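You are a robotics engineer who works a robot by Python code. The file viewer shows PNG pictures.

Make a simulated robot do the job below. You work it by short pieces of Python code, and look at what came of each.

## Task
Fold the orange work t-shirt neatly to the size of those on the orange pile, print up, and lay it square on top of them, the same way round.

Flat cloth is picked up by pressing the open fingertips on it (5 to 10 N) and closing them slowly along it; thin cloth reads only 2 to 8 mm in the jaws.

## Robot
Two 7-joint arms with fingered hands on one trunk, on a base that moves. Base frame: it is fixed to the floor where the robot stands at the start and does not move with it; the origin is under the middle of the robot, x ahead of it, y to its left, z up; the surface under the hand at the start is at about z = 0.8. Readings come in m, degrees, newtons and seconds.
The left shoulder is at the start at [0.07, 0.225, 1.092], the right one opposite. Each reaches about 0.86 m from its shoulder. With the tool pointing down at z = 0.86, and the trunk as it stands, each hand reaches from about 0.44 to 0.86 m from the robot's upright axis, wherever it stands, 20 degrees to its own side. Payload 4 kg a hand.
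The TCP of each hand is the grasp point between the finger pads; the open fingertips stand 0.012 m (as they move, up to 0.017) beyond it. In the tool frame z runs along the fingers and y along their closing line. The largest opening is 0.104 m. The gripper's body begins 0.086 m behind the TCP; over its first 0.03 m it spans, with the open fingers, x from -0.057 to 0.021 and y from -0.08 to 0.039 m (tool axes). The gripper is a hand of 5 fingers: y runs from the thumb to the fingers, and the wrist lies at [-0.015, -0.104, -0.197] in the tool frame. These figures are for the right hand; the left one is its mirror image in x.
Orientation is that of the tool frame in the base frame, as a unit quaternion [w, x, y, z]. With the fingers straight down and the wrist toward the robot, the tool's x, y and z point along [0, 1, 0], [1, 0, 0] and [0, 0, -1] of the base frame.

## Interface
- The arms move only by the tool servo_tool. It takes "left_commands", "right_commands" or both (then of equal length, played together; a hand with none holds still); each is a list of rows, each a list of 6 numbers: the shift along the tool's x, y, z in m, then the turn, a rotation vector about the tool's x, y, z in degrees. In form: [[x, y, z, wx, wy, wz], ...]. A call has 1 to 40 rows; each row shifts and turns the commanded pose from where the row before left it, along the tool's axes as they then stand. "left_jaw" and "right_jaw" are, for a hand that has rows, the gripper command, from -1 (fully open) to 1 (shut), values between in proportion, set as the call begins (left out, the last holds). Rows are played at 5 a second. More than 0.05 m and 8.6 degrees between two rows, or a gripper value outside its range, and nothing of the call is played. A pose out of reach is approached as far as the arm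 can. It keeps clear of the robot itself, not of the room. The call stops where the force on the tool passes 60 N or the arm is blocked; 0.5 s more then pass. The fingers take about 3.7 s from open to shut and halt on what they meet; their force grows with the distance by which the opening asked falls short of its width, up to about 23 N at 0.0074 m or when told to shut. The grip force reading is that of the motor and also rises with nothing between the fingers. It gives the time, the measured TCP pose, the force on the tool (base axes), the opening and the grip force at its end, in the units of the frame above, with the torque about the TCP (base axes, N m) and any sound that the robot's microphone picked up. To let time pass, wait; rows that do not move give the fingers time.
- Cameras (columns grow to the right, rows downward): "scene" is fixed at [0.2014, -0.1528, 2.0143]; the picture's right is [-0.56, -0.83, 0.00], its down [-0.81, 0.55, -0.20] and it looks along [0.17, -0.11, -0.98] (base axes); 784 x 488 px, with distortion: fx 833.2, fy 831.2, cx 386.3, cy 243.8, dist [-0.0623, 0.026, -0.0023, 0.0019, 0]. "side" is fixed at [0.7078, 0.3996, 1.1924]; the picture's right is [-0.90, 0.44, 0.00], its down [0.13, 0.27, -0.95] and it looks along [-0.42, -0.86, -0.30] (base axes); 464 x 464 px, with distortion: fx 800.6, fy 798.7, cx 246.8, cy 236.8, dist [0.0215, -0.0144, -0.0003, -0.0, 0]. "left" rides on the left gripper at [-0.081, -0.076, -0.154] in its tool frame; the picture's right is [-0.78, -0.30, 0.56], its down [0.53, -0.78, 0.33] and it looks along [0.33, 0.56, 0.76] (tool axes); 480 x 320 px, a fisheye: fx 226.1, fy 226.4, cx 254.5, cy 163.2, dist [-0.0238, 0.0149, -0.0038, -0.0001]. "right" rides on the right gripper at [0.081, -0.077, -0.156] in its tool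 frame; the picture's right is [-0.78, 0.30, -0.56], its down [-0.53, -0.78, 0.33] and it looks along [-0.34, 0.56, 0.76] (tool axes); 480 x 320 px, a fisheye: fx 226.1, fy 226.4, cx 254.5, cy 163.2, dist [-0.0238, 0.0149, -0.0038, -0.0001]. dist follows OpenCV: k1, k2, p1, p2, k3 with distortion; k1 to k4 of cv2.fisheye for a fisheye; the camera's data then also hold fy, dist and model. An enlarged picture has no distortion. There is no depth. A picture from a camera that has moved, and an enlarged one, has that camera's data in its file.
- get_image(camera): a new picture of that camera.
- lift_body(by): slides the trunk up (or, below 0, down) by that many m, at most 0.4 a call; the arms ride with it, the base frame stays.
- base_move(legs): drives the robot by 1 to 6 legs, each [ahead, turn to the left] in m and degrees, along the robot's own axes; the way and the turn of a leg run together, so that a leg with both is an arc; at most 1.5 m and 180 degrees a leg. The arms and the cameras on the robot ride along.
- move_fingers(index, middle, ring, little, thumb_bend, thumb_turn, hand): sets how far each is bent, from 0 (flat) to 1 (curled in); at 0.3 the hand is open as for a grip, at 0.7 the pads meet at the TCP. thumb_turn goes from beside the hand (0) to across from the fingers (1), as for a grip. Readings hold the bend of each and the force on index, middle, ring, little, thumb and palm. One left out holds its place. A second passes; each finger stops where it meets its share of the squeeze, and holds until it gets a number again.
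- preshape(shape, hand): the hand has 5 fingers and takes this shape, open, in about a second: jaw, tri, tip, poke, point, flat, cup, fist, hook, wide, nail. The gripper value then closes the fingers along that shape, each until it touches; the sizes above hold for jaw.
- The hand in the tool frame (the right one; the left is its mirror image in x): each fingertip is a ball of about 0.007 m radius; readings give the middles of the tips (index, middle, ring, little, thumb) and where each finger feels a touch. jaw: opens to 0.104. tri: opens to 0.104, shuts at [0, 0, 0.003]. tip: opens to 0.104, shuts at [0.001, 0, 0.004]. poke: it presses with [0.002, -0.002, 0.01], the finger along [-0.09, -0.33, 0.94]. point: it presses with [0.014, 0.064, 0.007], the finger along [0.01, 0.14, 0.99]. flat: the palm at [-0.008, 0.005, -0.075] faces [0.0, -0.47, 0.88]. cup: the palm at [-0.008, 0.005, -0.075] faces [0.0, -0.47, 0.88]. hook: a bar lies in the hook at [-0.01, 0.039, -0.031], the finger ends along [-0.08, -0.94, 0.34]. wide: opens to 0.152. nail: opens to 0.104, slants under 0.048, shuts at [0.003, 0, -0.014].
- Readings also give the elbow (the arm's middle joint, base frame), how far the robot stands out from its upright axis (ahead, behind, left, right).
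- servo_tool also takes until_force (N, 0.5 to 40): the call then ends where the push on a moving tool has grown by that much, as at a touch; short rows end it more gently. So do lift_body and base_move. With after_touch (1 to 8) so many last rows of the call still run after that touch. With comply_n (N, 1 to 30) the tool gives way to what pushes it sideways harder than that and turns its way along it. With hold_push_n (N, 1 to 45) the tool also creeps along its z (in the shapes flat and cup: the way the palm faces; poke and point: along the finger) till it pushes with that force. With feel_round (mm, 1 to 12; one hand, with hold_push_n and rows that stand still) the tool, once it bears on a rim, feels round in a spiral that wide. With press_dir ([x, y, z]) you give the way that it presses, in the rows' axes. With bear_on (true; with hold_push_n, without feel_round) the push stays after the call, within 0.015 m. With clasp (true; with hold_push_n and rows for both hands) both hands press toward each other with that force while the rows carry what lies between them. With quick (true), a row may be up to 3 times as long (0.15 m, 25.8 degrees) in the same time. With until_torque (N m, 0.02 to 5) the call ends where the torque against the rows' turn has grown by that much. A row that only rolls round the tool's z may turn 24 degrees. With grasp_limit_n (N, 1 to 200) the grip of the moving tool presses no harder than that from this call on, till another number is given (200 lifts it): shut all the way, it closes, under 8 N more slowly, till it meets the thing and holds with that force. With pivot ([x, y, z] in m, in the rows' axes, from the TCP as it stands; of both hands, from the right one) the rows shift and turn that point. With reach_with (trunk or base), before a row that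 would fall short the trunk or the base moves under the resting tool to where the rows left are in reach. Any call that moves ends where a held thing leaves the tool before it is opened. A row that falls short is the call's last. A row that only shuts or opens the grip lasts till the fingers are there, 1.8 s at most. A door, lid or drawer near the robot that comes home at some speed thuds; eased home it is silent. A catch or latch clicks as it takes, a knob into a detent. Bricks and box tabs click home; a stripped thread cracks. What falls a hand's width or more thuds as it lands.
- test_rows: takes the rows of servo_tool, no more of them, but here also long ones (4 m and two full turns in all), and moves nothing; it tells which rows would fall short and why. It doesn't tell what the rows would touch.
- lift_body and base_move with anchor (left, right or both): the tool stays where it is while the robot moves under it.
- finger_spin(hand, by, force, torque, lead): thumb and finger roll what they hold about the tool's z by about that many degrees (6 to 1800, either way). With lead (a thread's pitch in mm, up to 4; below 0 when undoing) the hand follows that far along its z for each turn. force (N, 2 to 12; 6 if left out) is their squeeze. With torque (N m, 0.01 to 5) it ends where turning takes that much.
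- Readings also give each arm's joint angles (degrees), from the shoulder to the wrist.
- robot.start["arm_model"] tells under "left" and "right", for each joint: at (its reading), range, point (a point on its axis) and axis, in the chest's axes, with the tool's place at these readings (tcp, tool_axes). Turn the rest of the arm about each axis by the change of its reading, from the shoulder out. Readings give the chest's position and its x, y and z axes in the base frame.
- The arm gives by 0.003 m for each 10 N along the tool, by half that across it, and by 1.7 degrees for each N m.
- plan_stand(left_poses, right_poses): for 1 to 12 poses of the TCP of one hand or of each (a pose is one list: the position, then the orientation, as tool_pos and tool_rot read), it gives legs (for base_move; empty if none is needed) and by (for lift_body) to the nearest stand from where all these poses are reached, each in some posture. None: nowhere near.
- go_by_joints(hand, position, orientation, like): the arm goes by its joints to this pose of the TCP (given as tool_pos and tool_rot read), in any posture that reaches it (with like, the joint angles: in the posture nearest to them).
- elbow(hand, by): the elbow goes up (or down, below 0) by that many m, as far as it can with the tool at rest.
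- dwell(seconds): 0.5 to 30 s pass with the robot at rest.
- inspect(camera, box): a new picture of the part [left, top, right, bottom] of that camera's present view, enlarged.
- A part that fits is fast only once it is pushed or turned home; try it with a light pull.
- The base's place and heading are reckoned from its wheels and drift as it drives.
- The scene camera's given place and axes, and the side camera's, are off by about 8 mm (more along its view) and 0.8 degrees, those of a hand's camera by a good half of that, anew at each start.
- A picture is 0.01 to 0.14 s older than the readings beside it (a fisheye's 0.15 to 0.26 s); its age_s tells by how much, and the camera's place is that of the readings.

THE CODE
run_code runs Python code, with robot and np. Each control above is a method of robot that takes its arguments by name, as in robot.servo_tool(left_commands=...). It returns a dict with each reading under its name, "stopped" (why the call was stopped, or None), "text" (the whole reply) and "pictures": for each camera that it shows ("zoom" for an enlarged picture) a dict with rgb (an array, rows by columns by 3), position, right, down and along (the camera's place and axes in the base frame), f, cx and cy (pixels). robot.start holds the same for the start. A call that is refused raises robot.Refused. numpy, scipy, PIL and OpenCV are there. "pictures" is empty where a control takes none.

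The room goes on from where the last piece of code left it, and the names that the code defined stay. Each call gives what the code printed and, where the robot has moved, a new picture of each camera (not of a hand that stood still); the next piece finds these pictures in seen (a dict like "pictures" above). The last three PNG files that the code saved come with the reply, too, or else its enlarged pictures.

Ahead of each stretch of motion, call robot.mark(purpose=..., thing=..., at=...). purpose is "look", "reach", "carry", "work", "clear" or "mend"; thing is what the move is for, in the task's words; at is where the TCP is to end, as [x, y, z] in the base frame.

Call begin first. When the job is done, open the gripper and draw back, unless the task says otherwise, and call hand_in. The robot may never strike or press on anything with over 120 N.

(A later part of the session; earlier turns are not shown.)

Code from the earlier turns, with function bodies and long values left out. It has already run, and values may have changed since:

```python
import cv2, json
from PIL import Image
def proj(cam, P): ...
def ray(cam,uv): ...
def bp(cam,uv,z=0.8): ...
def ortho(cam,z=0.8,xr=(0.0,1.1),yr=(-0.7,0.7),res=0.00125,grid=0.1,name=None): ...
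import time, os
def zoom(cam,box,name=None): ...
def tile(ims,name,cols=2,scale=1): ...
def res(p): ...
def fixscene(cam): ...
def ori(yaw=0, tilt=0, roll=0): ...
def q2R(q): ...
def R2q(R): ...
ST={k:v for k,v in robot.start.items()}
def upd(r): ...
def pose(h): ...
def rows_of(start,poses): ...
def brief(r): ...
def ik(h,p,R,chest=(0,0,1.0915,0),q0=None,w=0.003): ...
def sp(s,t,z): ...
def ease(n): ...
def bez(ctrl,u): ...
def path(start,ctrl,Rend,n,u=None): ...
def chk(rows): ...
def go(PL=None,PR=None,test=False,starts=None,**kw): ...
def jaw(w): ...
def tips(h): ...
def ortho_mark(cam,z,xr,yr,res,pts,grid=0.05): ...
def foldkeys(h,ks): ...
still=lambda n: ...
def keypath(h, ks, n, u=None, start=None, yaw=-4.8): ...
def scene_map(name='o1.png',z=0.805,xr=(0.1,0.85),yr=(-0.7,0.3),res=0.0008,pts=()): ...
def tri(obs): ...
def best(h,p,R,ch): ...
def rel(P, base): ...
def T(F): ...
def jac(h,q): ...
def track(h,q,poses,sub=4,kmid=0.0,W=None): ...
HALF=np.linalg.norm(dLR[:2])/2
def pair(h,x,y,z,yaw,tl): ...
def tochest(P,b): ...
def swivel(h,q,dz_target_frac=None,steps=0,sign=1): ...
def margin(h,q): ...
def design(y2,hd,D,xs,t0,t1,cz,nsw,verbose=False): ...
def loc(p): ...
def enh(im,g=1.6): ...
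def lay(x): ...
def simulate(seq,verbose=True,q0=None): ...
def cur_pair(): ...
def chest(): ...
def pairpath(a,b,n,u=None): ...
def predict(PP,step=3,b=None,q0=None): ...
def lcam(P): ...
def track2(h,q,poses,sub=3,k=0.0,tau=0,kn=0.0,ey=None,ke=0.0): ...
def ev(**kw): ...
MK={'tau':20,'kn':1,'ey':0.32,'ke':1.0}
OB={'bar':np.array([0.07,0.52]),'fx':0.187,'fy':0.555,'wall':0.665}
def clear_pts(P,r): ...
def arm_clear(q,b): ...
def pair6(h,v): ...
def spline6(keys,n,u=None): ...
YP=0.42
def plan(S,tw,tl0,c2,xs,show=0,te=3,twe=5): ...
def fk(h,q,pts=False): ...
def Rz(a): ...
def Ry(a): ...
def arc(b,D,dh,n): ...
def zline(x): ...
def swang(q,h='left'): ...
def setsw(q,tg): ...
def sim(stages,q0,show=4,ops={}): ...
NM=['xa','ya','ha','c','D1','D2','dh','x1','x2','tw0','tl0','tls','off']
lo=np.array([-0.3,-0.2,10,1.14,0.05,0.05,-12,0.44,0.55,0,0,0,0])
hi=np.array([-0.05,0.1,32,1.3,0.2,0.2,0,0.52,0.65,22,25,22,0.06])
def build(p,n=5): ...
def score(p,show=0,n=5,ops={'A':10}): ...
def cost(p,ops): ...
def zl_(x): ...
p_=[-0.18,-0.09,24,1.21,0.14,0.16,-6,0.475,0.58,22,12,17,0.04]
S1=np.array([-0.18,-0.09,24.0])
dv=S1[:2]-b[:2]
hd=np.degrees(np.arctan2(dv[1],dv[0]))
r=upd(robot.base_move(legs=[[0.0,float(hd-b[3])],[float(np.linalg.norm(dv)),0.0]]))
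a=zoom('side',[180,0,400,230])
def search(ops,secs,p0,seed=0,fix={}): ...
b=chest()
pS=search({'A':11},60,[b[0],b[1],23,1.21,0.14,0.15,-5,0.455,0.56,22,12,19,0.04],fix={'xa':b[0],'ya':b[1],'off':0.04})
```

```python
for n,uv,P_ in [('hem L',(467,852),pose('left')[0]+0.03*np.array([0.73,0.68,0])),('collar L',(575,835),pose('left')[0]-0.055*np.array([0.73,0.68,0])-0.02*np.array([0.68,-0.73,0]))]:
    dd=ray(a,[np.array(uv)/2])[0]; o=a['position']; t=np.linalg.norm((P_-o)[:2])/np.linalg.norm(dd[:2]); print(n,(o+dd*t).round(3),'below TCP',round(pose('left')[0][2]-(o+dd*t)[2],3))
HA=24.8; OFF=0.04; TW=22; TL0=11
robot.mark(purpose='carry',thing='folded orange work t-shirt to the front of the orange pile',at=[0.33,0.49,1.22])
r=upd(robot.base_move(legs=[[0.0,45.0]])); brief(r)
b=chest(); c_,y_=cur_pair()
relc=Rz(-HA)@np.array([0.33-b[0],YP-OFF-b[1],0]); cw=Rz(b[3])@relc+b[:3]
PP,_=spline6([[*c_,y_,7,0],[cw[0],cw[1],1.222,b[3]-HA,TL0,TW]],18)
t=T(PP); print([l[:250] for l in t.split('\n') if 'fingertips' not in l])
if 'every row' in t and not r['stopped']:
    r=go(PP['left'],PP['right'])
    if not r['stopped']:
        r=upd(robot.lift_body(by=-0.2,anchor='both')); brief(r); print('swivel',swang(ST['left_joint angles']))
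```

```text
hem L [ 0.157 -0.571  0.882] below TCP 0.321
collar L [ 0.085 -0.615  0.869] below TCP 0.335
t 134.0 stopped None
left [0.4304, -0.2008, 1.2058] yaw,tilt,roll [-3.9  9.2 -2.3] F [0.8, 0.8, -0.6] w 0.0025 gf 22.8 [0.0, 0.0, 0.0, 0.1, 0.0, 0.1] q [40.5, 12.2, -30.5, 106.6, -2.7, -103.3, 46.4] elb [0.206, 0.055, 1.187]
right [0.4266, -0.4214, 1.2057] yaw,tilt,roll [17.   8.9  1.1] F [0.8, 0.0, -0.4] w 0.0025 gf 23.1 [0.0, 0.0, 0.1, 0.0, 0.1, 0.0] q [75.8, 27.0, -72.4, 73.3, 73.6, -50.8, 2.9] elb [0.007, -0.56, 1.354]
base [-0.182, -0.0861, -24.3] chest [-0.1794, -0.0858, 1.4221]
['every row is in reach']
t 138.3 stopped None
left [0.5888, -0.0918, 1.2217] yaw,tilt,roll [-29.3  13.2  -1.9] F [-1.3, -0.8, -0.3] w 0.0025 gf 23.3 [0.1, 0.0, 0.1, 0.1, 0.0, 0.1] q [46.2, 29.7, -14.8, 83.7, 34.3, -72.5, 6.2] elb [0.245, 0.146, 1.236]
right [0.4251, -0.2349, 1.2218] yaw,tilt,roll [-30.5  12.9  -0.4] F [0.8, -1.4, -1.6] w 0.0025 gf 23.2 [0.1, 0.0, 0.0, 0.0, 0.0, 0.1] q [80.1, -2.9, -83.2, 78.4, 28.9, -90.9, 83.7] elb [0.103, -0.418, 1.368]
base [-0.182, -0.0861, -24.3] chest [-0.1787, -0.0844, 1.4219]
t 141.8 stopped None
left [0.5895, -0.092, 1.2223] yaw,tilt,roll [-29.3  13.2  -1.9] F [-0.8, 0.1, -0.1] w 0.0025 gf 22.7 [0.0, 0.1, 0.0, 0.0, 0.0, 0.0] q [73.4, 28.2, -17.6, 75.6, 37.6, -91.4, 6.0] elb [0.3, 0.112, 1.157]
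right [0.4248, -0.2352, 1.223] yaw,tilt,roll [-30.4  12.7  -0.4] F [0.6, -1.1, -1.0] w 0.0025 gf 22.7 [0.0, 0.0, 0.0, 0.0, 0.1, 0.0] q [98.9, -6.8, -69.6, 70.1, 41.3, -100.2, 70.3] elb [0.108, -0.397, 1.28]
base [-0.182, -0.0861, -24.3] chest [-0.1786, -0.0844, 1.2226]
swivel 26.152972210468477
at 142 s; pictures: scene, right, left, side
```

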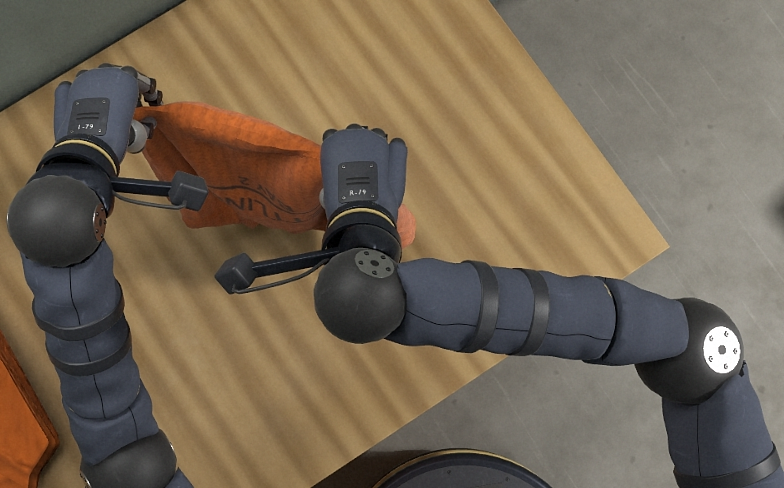

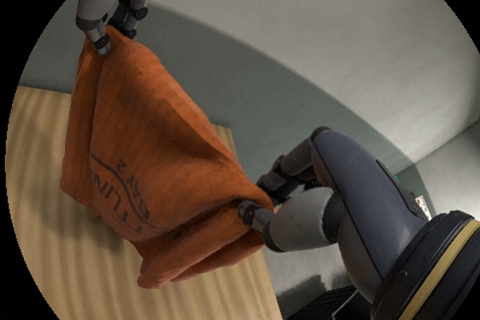

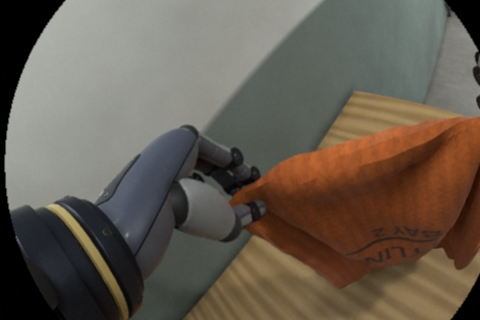

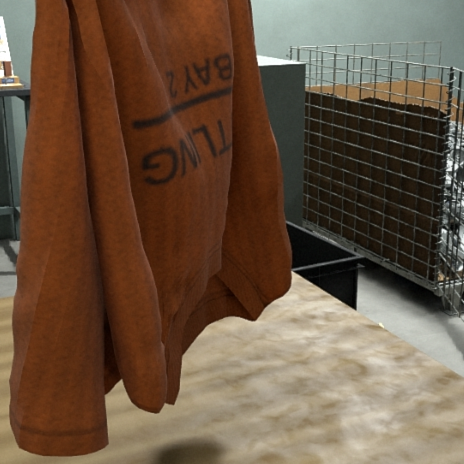

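```python
import inspect as _I
print(chest(), cur_pair())
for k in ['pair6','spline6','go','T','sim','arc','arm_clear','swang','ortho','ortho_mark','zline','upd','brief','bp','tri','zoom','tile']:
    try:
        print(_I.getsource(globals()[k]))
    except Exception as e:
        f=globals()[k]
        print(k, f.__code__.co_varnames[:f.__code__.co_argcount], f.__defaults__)
print(YP,HA,OFF,TW,TL0,OB)
print({k:v for k,v in ST.items() if k not in('pictures','text')})
```

```text
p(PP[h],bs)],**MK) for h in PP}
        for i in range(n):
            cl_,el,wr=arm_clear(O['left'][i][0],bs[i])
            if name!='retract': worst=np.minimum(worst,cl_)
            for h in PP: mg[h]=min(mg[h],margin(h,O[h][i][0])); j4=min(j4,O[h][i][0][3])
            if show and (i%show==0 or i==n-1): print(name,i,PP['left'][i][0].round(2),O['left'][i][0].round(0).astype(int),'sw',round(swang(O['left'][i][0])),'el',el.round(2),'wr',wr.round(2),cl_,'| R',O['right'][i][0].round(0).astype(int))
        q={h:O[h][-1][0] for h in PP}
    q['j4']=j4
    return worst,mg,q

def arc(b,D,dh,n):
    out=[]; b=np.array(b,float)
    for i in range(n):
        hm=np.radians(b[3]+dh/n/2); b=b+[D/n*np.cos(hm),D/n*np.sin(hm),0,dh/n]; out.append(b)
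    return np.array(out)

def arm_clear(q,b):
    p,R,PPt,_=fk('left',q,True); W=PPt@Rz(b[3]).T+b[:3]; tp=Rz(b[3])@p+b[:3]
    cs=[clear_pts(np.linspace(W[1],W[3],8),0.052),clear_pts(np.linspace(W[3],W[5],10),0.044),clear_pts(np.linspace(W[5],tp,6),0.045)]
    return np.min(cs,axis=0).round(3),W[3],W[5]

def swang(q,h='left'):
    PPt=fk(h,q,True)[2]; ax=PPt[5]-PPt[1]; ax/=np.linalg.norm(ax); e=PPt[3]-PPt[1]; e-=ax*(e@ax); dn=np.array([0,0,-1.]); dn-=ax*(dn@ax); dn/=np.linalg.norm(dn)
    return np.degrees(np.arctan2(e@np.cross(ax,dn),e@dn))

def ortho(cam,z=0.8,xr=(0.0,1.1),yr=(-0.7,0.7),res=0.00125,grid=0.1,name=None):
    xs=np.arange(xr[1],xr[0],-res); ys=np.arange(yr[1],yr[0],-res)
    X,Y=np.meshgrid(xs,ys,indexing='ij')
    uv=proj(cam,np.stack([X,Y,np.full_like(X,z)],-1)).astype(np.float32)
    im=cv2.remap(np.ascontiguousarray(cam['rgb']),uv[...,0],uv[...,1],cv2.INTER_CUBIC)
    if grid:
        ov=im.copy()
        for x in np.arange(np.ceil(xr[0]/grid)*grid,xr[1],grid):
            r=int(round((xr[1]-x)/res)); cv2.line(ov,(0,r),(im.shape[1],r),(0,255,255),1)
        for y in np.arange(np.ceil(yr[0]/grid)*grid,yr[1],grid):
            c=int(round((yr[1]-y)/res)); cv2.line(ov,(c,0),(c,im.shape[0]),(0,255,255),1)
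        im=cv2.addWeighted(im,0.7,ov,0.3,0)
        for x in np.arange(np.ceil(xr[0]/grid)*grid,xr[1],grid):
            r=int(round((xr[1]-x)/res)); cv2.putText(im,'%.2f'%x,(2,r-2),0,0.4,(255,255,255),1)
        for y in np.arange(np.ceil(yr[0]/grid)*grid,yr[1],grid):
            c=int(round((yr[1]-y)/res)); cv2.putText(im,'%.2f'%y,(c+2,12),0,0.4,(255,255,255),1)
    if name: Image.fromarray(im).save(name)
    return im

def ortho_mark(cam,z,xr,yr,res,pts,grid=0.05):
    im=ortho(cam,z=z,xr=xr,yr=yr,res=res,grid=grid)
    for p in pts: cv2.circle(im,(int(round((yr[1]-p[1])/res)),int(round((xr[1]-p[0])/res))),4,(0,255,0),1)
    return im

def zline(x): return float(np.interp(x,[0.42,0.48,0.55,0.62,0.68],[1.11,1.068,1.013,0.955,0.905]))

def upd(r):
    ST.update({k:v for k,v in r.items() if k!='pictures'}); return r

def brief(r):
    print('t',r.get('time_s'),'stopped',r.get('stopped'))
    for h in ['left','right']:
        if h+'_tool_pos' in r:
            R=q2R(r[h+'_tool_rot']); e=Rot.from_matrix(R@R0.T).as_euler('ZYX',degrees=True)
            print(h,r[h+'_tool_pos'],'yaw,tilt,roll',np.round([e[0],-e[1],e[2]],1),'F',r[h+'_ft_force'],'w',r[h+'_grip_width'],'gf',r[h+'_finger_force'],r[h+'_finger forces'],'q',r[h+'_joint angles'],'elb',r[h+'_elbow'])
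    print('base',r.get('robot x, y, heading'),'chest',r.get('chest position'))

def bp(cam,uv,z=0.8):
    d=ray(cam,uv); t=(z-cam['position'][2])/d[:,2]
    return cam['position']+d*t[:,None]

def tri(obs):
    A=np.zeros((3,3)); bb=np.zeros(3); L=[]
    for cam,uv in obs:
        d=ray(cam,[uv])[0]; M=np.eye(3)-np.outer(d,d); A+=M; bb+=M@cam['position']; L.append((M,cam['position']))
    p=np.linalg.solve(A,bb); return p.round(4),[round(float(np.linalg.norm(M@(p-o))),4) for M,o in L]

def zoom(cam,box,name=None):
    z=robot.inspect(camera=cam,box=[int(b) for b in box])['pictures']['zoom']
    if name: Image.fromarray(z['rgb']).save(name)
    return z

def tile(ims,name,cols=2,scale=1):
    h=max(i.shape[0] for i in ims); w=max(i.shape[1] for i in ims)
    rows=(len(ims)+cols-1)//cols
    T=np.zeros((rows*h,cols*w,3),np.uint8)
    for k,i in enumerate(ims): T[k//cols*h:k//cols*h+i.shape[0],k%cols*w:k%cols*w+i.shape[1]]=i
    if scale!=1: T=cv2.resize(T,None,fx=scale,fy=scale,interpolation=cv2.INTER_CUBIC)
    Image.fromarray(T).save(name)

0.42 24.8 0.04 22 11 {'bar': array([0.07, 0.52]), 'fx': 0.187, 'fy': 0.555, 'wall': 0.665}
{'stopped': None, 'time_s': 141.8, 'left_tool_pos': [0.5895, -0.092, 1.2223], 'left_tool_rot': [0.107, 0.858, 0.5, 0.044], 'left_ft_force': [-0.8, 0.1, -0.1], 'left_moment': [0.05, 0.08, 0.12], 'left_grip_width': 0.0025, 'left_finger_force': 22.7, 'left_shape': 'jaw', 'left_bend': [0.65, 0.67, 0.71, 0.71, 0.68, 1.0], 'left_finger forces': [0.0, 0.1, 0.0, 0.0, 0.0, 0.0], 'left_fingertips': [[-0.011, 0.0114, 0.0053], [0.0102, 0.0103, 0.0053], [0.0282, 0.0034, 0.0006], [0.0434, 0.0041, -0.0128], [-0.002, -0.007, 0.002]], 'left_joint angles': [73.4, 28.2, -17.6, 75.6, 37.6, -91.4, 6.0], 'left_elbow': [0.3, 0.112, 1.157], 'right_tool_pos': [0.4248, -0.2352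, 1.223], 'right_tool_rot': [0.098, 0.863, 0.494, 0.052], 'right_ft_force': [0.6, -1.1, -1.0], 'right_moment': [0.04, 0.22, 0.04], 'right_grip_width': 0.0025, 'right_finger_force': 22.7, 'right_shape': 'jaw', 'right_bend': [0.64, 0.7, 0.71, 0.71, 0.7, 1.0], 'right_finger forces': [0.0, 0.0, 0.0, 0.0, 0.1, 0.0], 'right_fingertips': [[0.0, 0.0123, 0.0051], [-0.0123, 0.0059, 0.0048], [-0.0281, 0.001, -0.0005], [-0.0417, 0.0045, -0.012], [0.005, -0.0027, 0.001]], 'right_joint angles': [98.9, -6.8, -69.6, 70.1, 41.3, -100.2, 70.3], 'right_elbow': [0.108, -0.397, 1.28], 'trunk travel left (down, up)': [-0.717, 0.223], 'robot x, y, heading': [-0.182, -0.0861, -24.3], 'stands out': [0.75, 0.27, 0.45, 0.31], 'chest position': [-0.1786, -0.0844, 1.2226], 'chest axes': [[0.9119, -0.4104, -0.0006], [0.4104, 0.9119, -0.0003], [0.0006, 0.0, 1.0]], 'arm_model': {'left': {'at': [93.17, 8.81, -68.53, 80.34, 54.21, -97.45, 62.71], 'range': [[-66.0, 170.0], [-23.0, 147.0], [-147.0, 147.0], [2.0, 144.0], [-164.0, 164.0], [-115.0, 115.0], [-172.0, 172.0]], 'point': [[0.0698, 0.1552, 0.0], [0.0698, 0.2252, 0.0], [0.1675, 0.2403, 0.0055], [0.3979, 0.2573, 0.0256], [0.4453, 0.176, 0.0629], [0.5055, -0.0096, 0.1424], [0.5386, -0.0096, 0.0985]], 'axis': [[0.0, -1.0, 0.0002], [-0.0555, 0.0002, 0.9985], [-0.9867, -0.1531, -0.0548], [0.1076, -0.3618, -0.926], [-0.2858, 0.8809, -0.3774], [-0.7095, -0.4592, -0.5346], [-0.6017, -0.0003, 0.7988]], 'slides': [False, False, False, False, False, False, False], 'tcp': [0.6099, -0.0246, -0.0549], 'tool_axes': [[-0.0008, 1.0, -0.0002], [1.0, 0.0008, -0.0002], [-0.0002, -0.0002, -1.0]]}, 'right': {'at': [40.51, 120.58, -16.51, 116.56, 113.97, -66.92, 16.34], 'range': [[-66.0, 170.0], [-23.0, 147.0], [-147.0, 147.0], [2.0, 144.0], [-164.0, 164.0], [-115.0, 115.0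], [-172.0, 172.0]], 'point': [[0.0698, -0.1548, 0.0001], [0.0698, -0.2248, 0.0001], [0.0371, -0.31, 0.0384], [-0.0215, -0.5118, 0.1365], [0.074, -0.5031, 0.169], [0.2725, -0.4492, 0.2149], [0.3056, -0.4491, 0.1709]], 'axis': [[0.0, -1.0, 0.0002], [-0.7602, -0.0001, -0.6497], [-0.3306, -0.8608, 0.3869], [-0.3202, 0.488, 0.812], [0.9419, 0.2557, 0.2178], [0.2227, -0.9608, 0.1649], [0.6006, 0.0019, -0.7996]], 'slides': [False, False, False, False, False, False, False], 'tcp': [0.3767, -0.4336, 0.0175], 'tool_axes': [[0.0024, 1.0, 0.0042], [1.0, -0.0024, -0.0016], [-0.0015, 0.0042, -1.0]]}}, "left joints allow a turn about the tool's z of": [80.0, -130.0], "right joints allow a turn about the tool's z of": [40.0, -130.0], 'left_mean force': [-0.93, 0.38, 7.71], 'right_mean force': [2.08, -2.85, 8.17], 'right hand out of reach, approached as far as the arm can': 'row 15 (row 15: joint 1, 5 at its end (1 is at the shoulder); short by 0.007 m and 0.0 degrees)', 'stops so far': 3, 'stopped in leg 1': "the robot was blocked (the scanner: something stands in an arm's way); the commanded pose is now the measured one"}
at 142 s; pictures: none, as the robot has not moved
```

```python
print(chest(), cur_pair())
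ims=[robot.get_image(camera=c)['pictures'][c]['rgb'] for c in ['scene','side','left','right']]
tile(ims,'all.png')
```

```text
[ -0.1786      -0.0844       1.2226     -24.23009655] (array([ 0.50715, -0.1636 ,  1.22265]), np.float64(-48.99435837312163))
at 142 s; pictures: all.png
```

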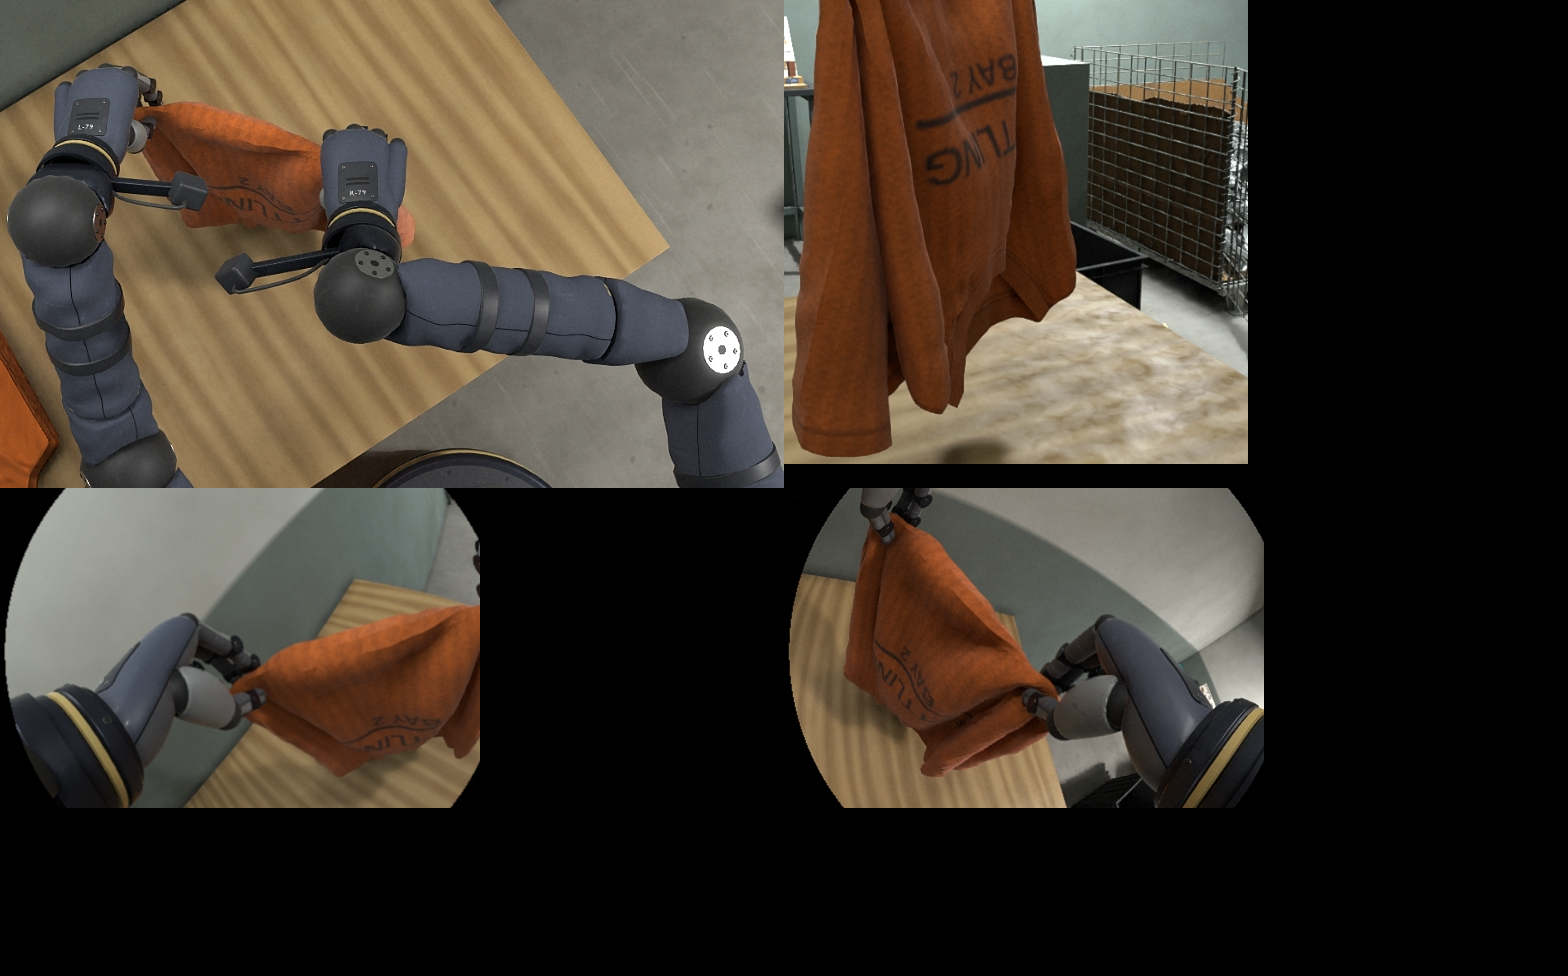

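```python
c_,yaw_=cur_pair()
robot.mark(purpose='carry',thing='orange work t-shirt',at=[0.33,0.38,1.222])
r=upd(robot.elbow(hand='left',by=-0.05)); brief(r)
q=ST['left_joint angles']; print('swivel',swang(q))
b=chest()
for dh in [0,10,20,30,40,45,49]:
    bb=b.copy(); bb[3]+=dh
    print(dh,arm_clear(q,bb))
```

```text
t 143.5 stopped None
left [0.5893, -0.0916, 1.2215] yaw,tilt,roll [-29.3  13.3  -1.9] F [-0.5, 0.3, 0.4] w 0.0025 gf 23.3 [0.0, 0.1, 0.0, 0.0, 0.0, 0.1] q [71.3, 18.4, -3.1, 75.7, 23.8, -96.8, -3.1] elb [0.296, 0.061, 1.141]
right [0.4246, -0.2351, 1.2216] yaw,tilt,roll [-30.4  12.7  -0.4] F [0.2, -1.2, -0.4] w 0.0025 gf 23.2 [0.0, 0.0, 0.1, 0.0, 0.2, 0.1] q [98.8, -6.8, -69.6, 70.2, 41.3, -100.1, 70.4] elb [0.108, -0.398, 1.279]
base [-0.182, -0.0861, -24.3] chest [-0.1788, -0.0841, 1.2221]
swivel 9.210553312041997
0 (array([0.369, 0.41 , 0.52 ]), array([0.29626528, 0.06204658, 1.14056278]), array([ 4.71657912e-01, -2.70928298e-04,  1.38917876e+00]))
10 (array([0.327, 0.365, 0.471]), array([0.26366988, 0.1423205 , 1.14056278]), array([0.44721923, 0.11140635, 1.38917876]))
20 (array([0.267, 0.289, 0.397]), array([0.21763027, 0.21571476, 1.14056278]), array([0.40375927, 0.21714327, 1.38917876]))
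30 (array([0.191, 0.222, 0.306]), array([0.15954531, 0.27999929, 1.14056278]), array([0.34259854, 0.31372706, 1.38917876]))
40 (array([0.123, 0.13 , 0.216]), array([0.09117991, 0.33322085, 1.14056278]), array([0.26559538, 0.39822308, 1.38917876]))
45 (array([0.085, 0.08 , 0.166]), array([0.05378065, 0.35516312, 1.14056278]), array([0.2218671 , 0.43511931, 1.38917876]))
49 (array([0.05 , 0.046, 0.129]), array([0.02257264, 0.3703171 , 1.14056278]), array([0.18467218, 0.46180364, 1.38917876]))
at 144 s; pictures: scene, side
```

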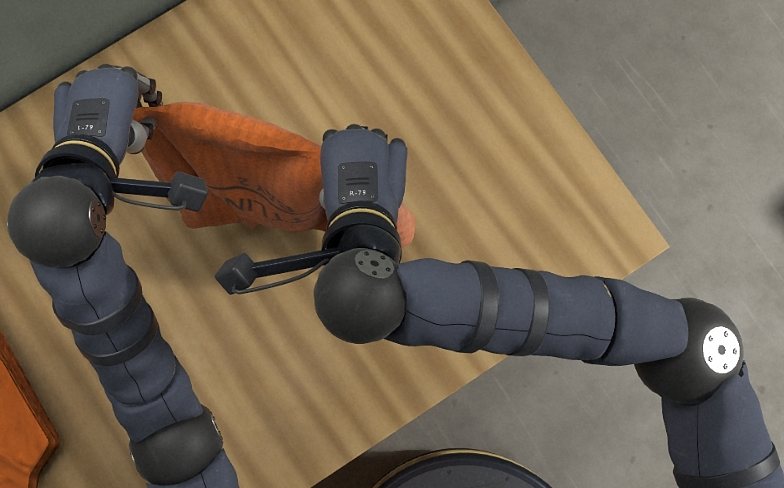

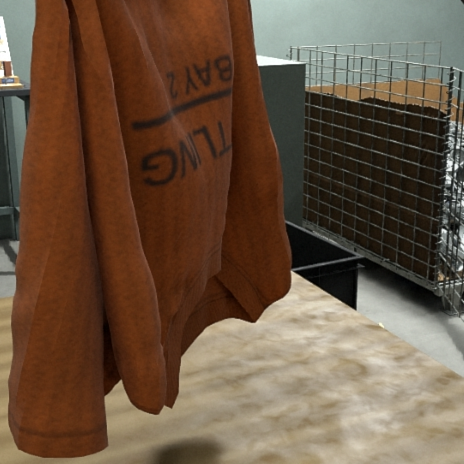

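```python
r=upd(robot.base_move(legs=[[0,48.8]])); brief(r); print(r['text'][:400])
print(cur_pair(), arm_clear(ST['left_joint angles'],chest()))
```

```text
t 146.9 stopped None
left [0.3203, 0.4998, 1.2217] yaw,tilt,roll [20.7 13.3 -1.9] F [-0.5, -0.6, -0.1] w 0.0025 gf 23.2 [0.0, 0.0, 0.1, 0.0, 0.0, 0.1] q [71.4, 18.4, -3.2, 75.6, 23.9, -96.7, -3.1] elb [0.014, 0.374, 1.141]
right [0.3243, 0.2817, 1.2216] yaw,tilt,roll [19.6 12.8 -0.4] F [1.7, -0.4, -0.1] w 0.0022 gf 23.5 [0.0, 0.0, 0.1, 0.1, 0.0, 0.0] q [98.8, -6.9, -69.5, 70.1, 41.2, -100.2, 70.4] elb [0.245, -0.064, 1.279]
base [-0.1763, -0.0845, 26.3] chest [-0.1785, -0.0845, 1.2221]
time_s: 146.9
left_tool_pos: [0.3203, 0.4998, 1.2217]
left_tool_rot: [0.079, 0.566, 0.816, 0.086]
left_ft_force: [-0.5, -0.6, -0.1]
left_moment: [-0.02, -0.08, -0.02]
left_grip_width: 0.0025
left_finger_force: 23.2
left_shape: jaw
left_bend: [0.65, 0.67, 0.71, 0.71, 0.68, 1.0]
left_finger forces: [0.0, 0.0, 0.1, 0.0, 0.0, 0.1]
left_fingertips: [[-0.0101, 0.0099, 0.0058], [0.0102, 0.0103, 0.0053], 
(array([0.3223 , 0.39075, 1.22165]), np.float64(1.0506988856991342)) (array([0.041, 0.037, 0.12 ]), array([0.01437971, 0.37368645, 1.14108715]), array([0.17496163, 0.46799334, 1.38963415]))
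at 147 s; pictures: scene, right, left, side
```

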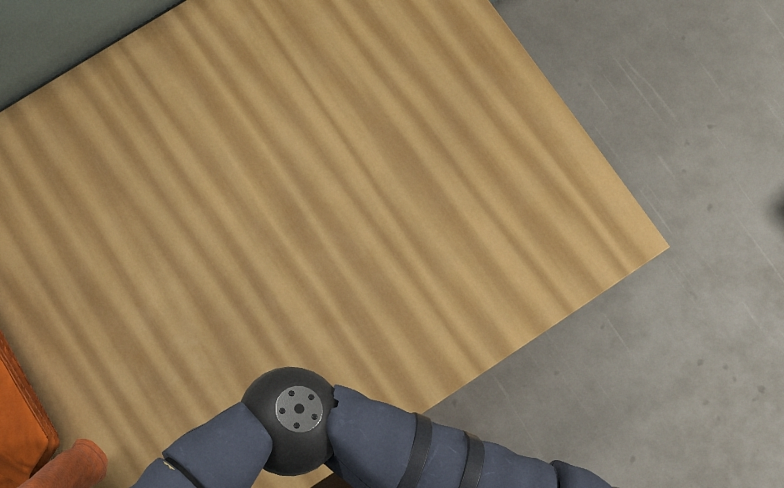

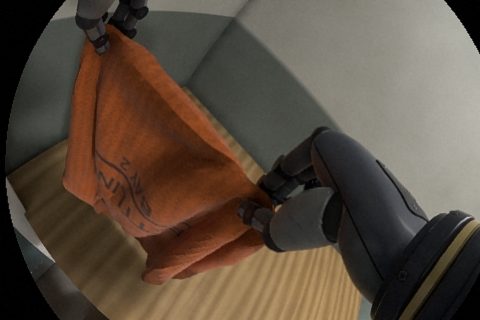

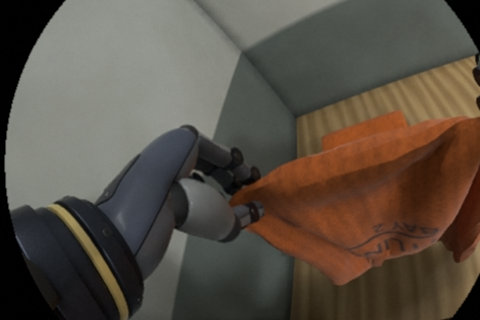

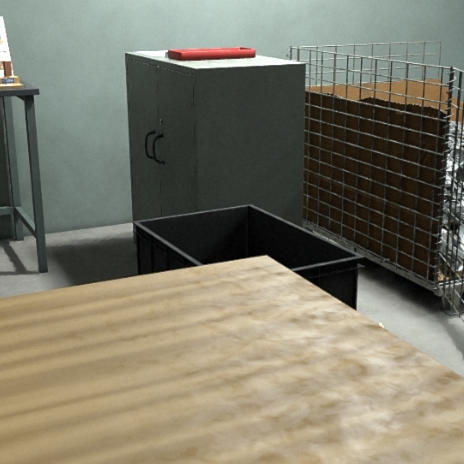

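```python
print(chest())
L=robot.get_image(camera='left')['pictures']['left']; Rr=robot.get_image(camera='right')['pictures']['right']
zl=zoom('left',[270,60,480,270]); zr=zoom('right',[0,60,260,320])
a=ortho(zl,z=0.848,xr=(0.1,1.0),yr=(0.0,0.75),res=0.00125,grid=0.05)
b_=ortho(zl,z=0.8,xr=(0.1,1.0),yr=(0.0,0.75),res=0.00125,grid=0.05)
tile([a,b_],'o1.png')
a=ortho(Rr,z=0.8,xr=(0.1,1.0),yr=(0.0,0.75),res=0.00125,grid=0.05)
b_=ortho(L,z=0.8,xr=(0.1,1.0),yr=(0.0,0.75),res=0.00125,grid=0.05)
tile([a,b_],'o2.png')
tile([zl['rgb'],zr['rgb']],'o3.png')
```

```text
[-0.1785     -0.0845      1.2221     25.85526456]
at 150 s; pictures: o1.png, o2.png, o3.png
```

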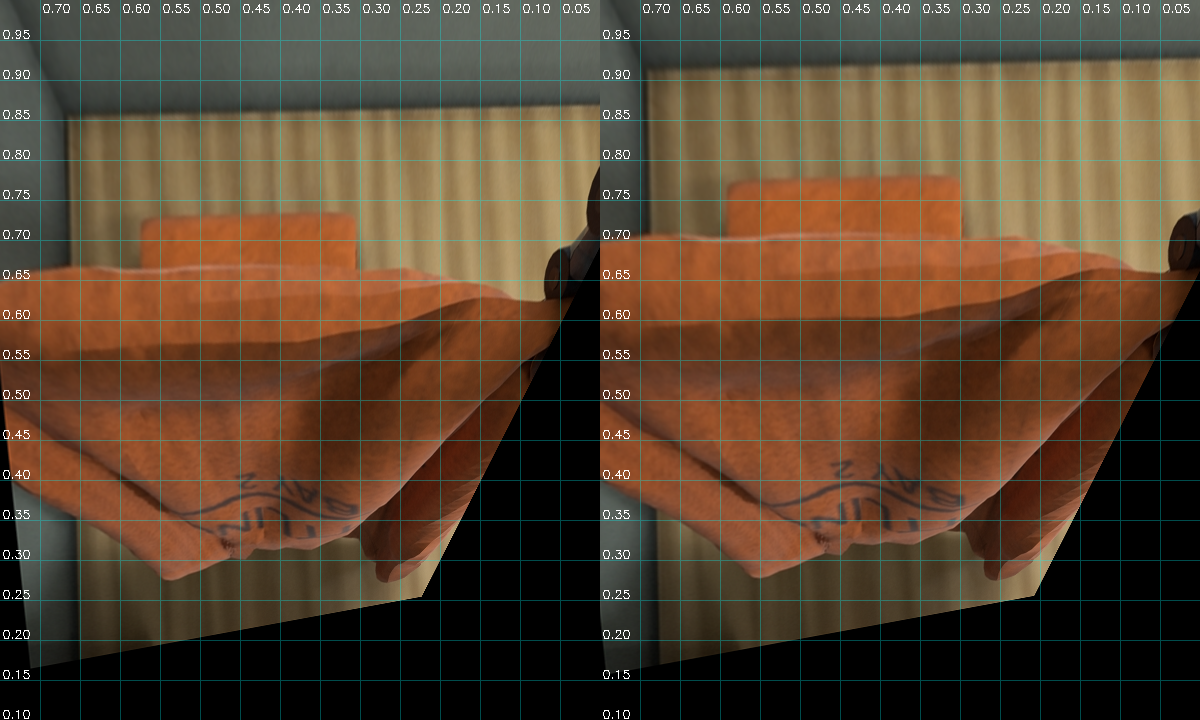

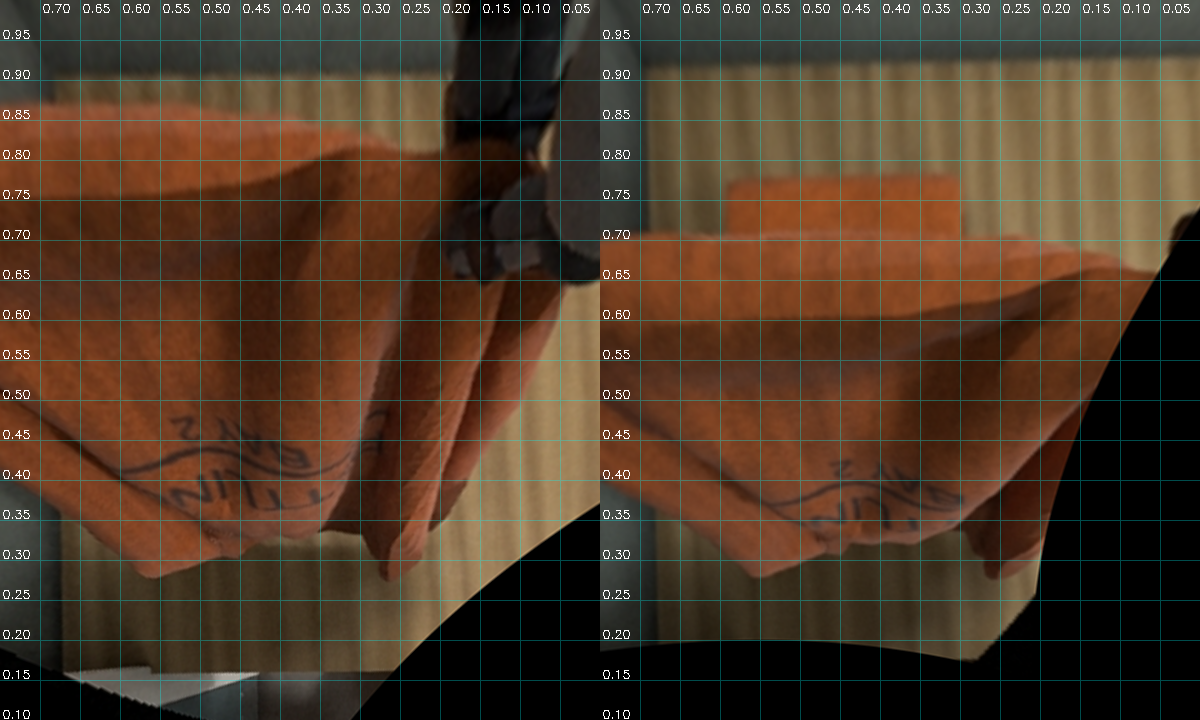

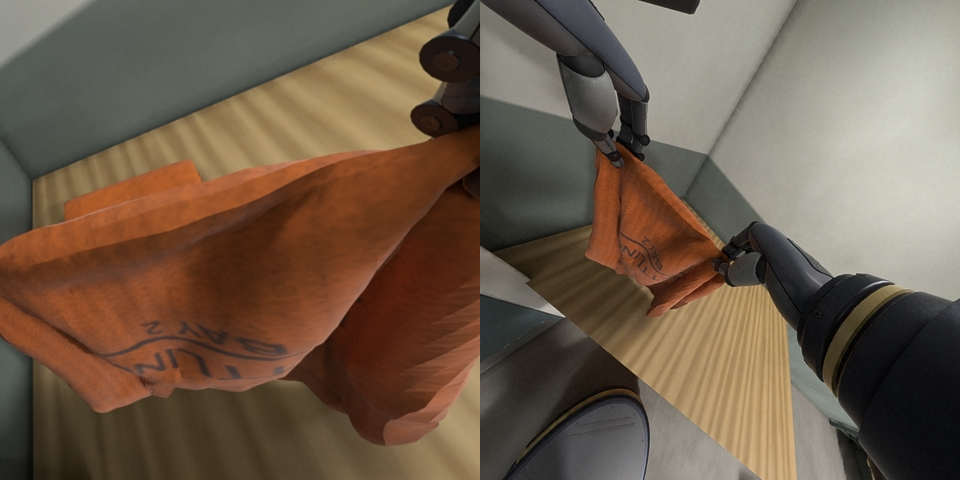

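```python
zl2=zoom('left',[300,95,420,175]); 
a=ortho(zl2,z=0.848,xr=(0.6,0.95),yr=(0.25,0.75),res=0.0006,grid=0.05)
S=robot.get_image(camera='scene')['pictures']['scene']
zs=zoom('scene',[0,310,178,488])
try:
    zsf=fixscene(zs)
except Exception as e:
    print('fix',e); zsf=zs
b_=ortho(zsf,z=0.848,xr=(0.25,0.6),yr=(0.1,0.4),res=0.0006,grid=0.05)
tile([a,b_],'o1.png')
Image.fromarray(zs['rgb']).save('o2.png')
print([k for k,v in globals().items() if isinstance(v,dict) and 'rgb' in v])
print(HALF, MK)
```

```text
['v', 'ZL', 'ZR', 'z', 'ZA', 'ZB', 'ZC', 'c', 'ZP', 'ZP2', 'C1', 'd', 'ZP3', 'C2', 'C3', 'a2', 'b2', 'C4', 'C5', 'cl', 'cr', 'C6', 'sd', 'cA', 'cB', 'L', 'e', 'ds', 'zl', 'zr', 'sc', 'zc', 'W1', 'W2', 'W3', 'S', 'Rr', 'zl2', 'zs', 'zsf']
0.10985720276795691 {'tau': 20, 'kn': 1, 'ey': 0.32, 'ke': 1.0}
at 150 s; pictures: o1.png, o2.png
```

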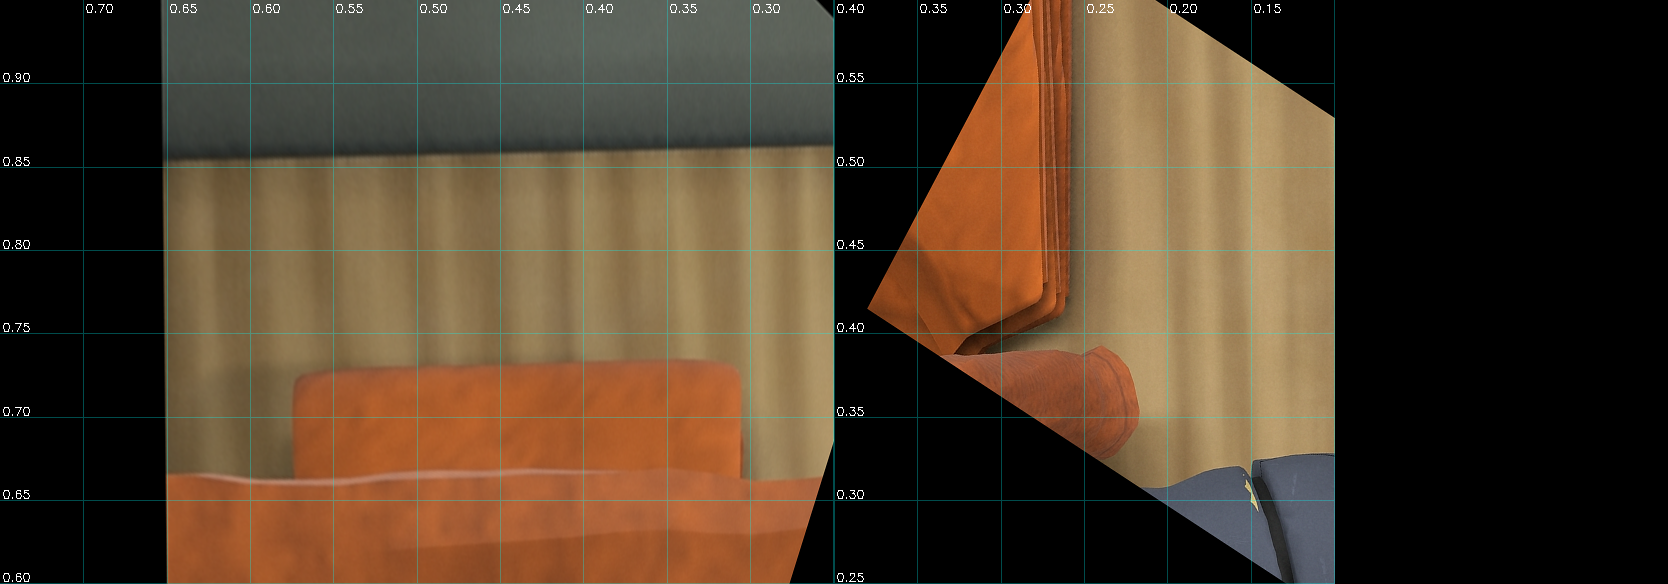

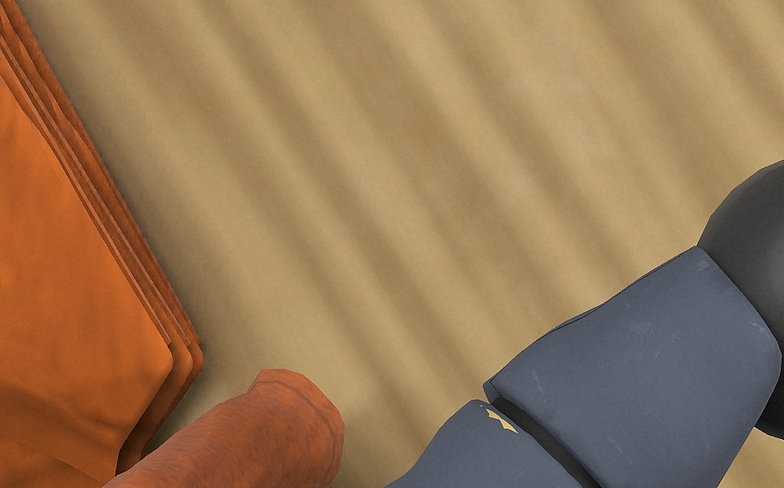

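```python
z1=zoom('right',[130,170,290,300]); z2=zoom('right',[50,100,200,250]); z3=zoom('left',[220,180,380,300]); z4=zoom('left',[360,130,480,280])
for n,z_ in zip('abcd',[z1,z2,z3,z4]): print(z_['rgb'].shape, np.round(z_['position'],3))
tile([enh(z_['rgb'],0.7) for z_ in [z1,z2,z3,z4]],'o1.png',scale=1.5)
```

```text
(480, 480, 3) [0.192 0.321 1.356]
(480, 480, 3) [0.192 0.321 1.356]
(480, 480, 3) [0.244 0.39  1.357]
(480, 480, 3) [0.244 0.39  1.357]
at 150 s; pictures: o1.png
```

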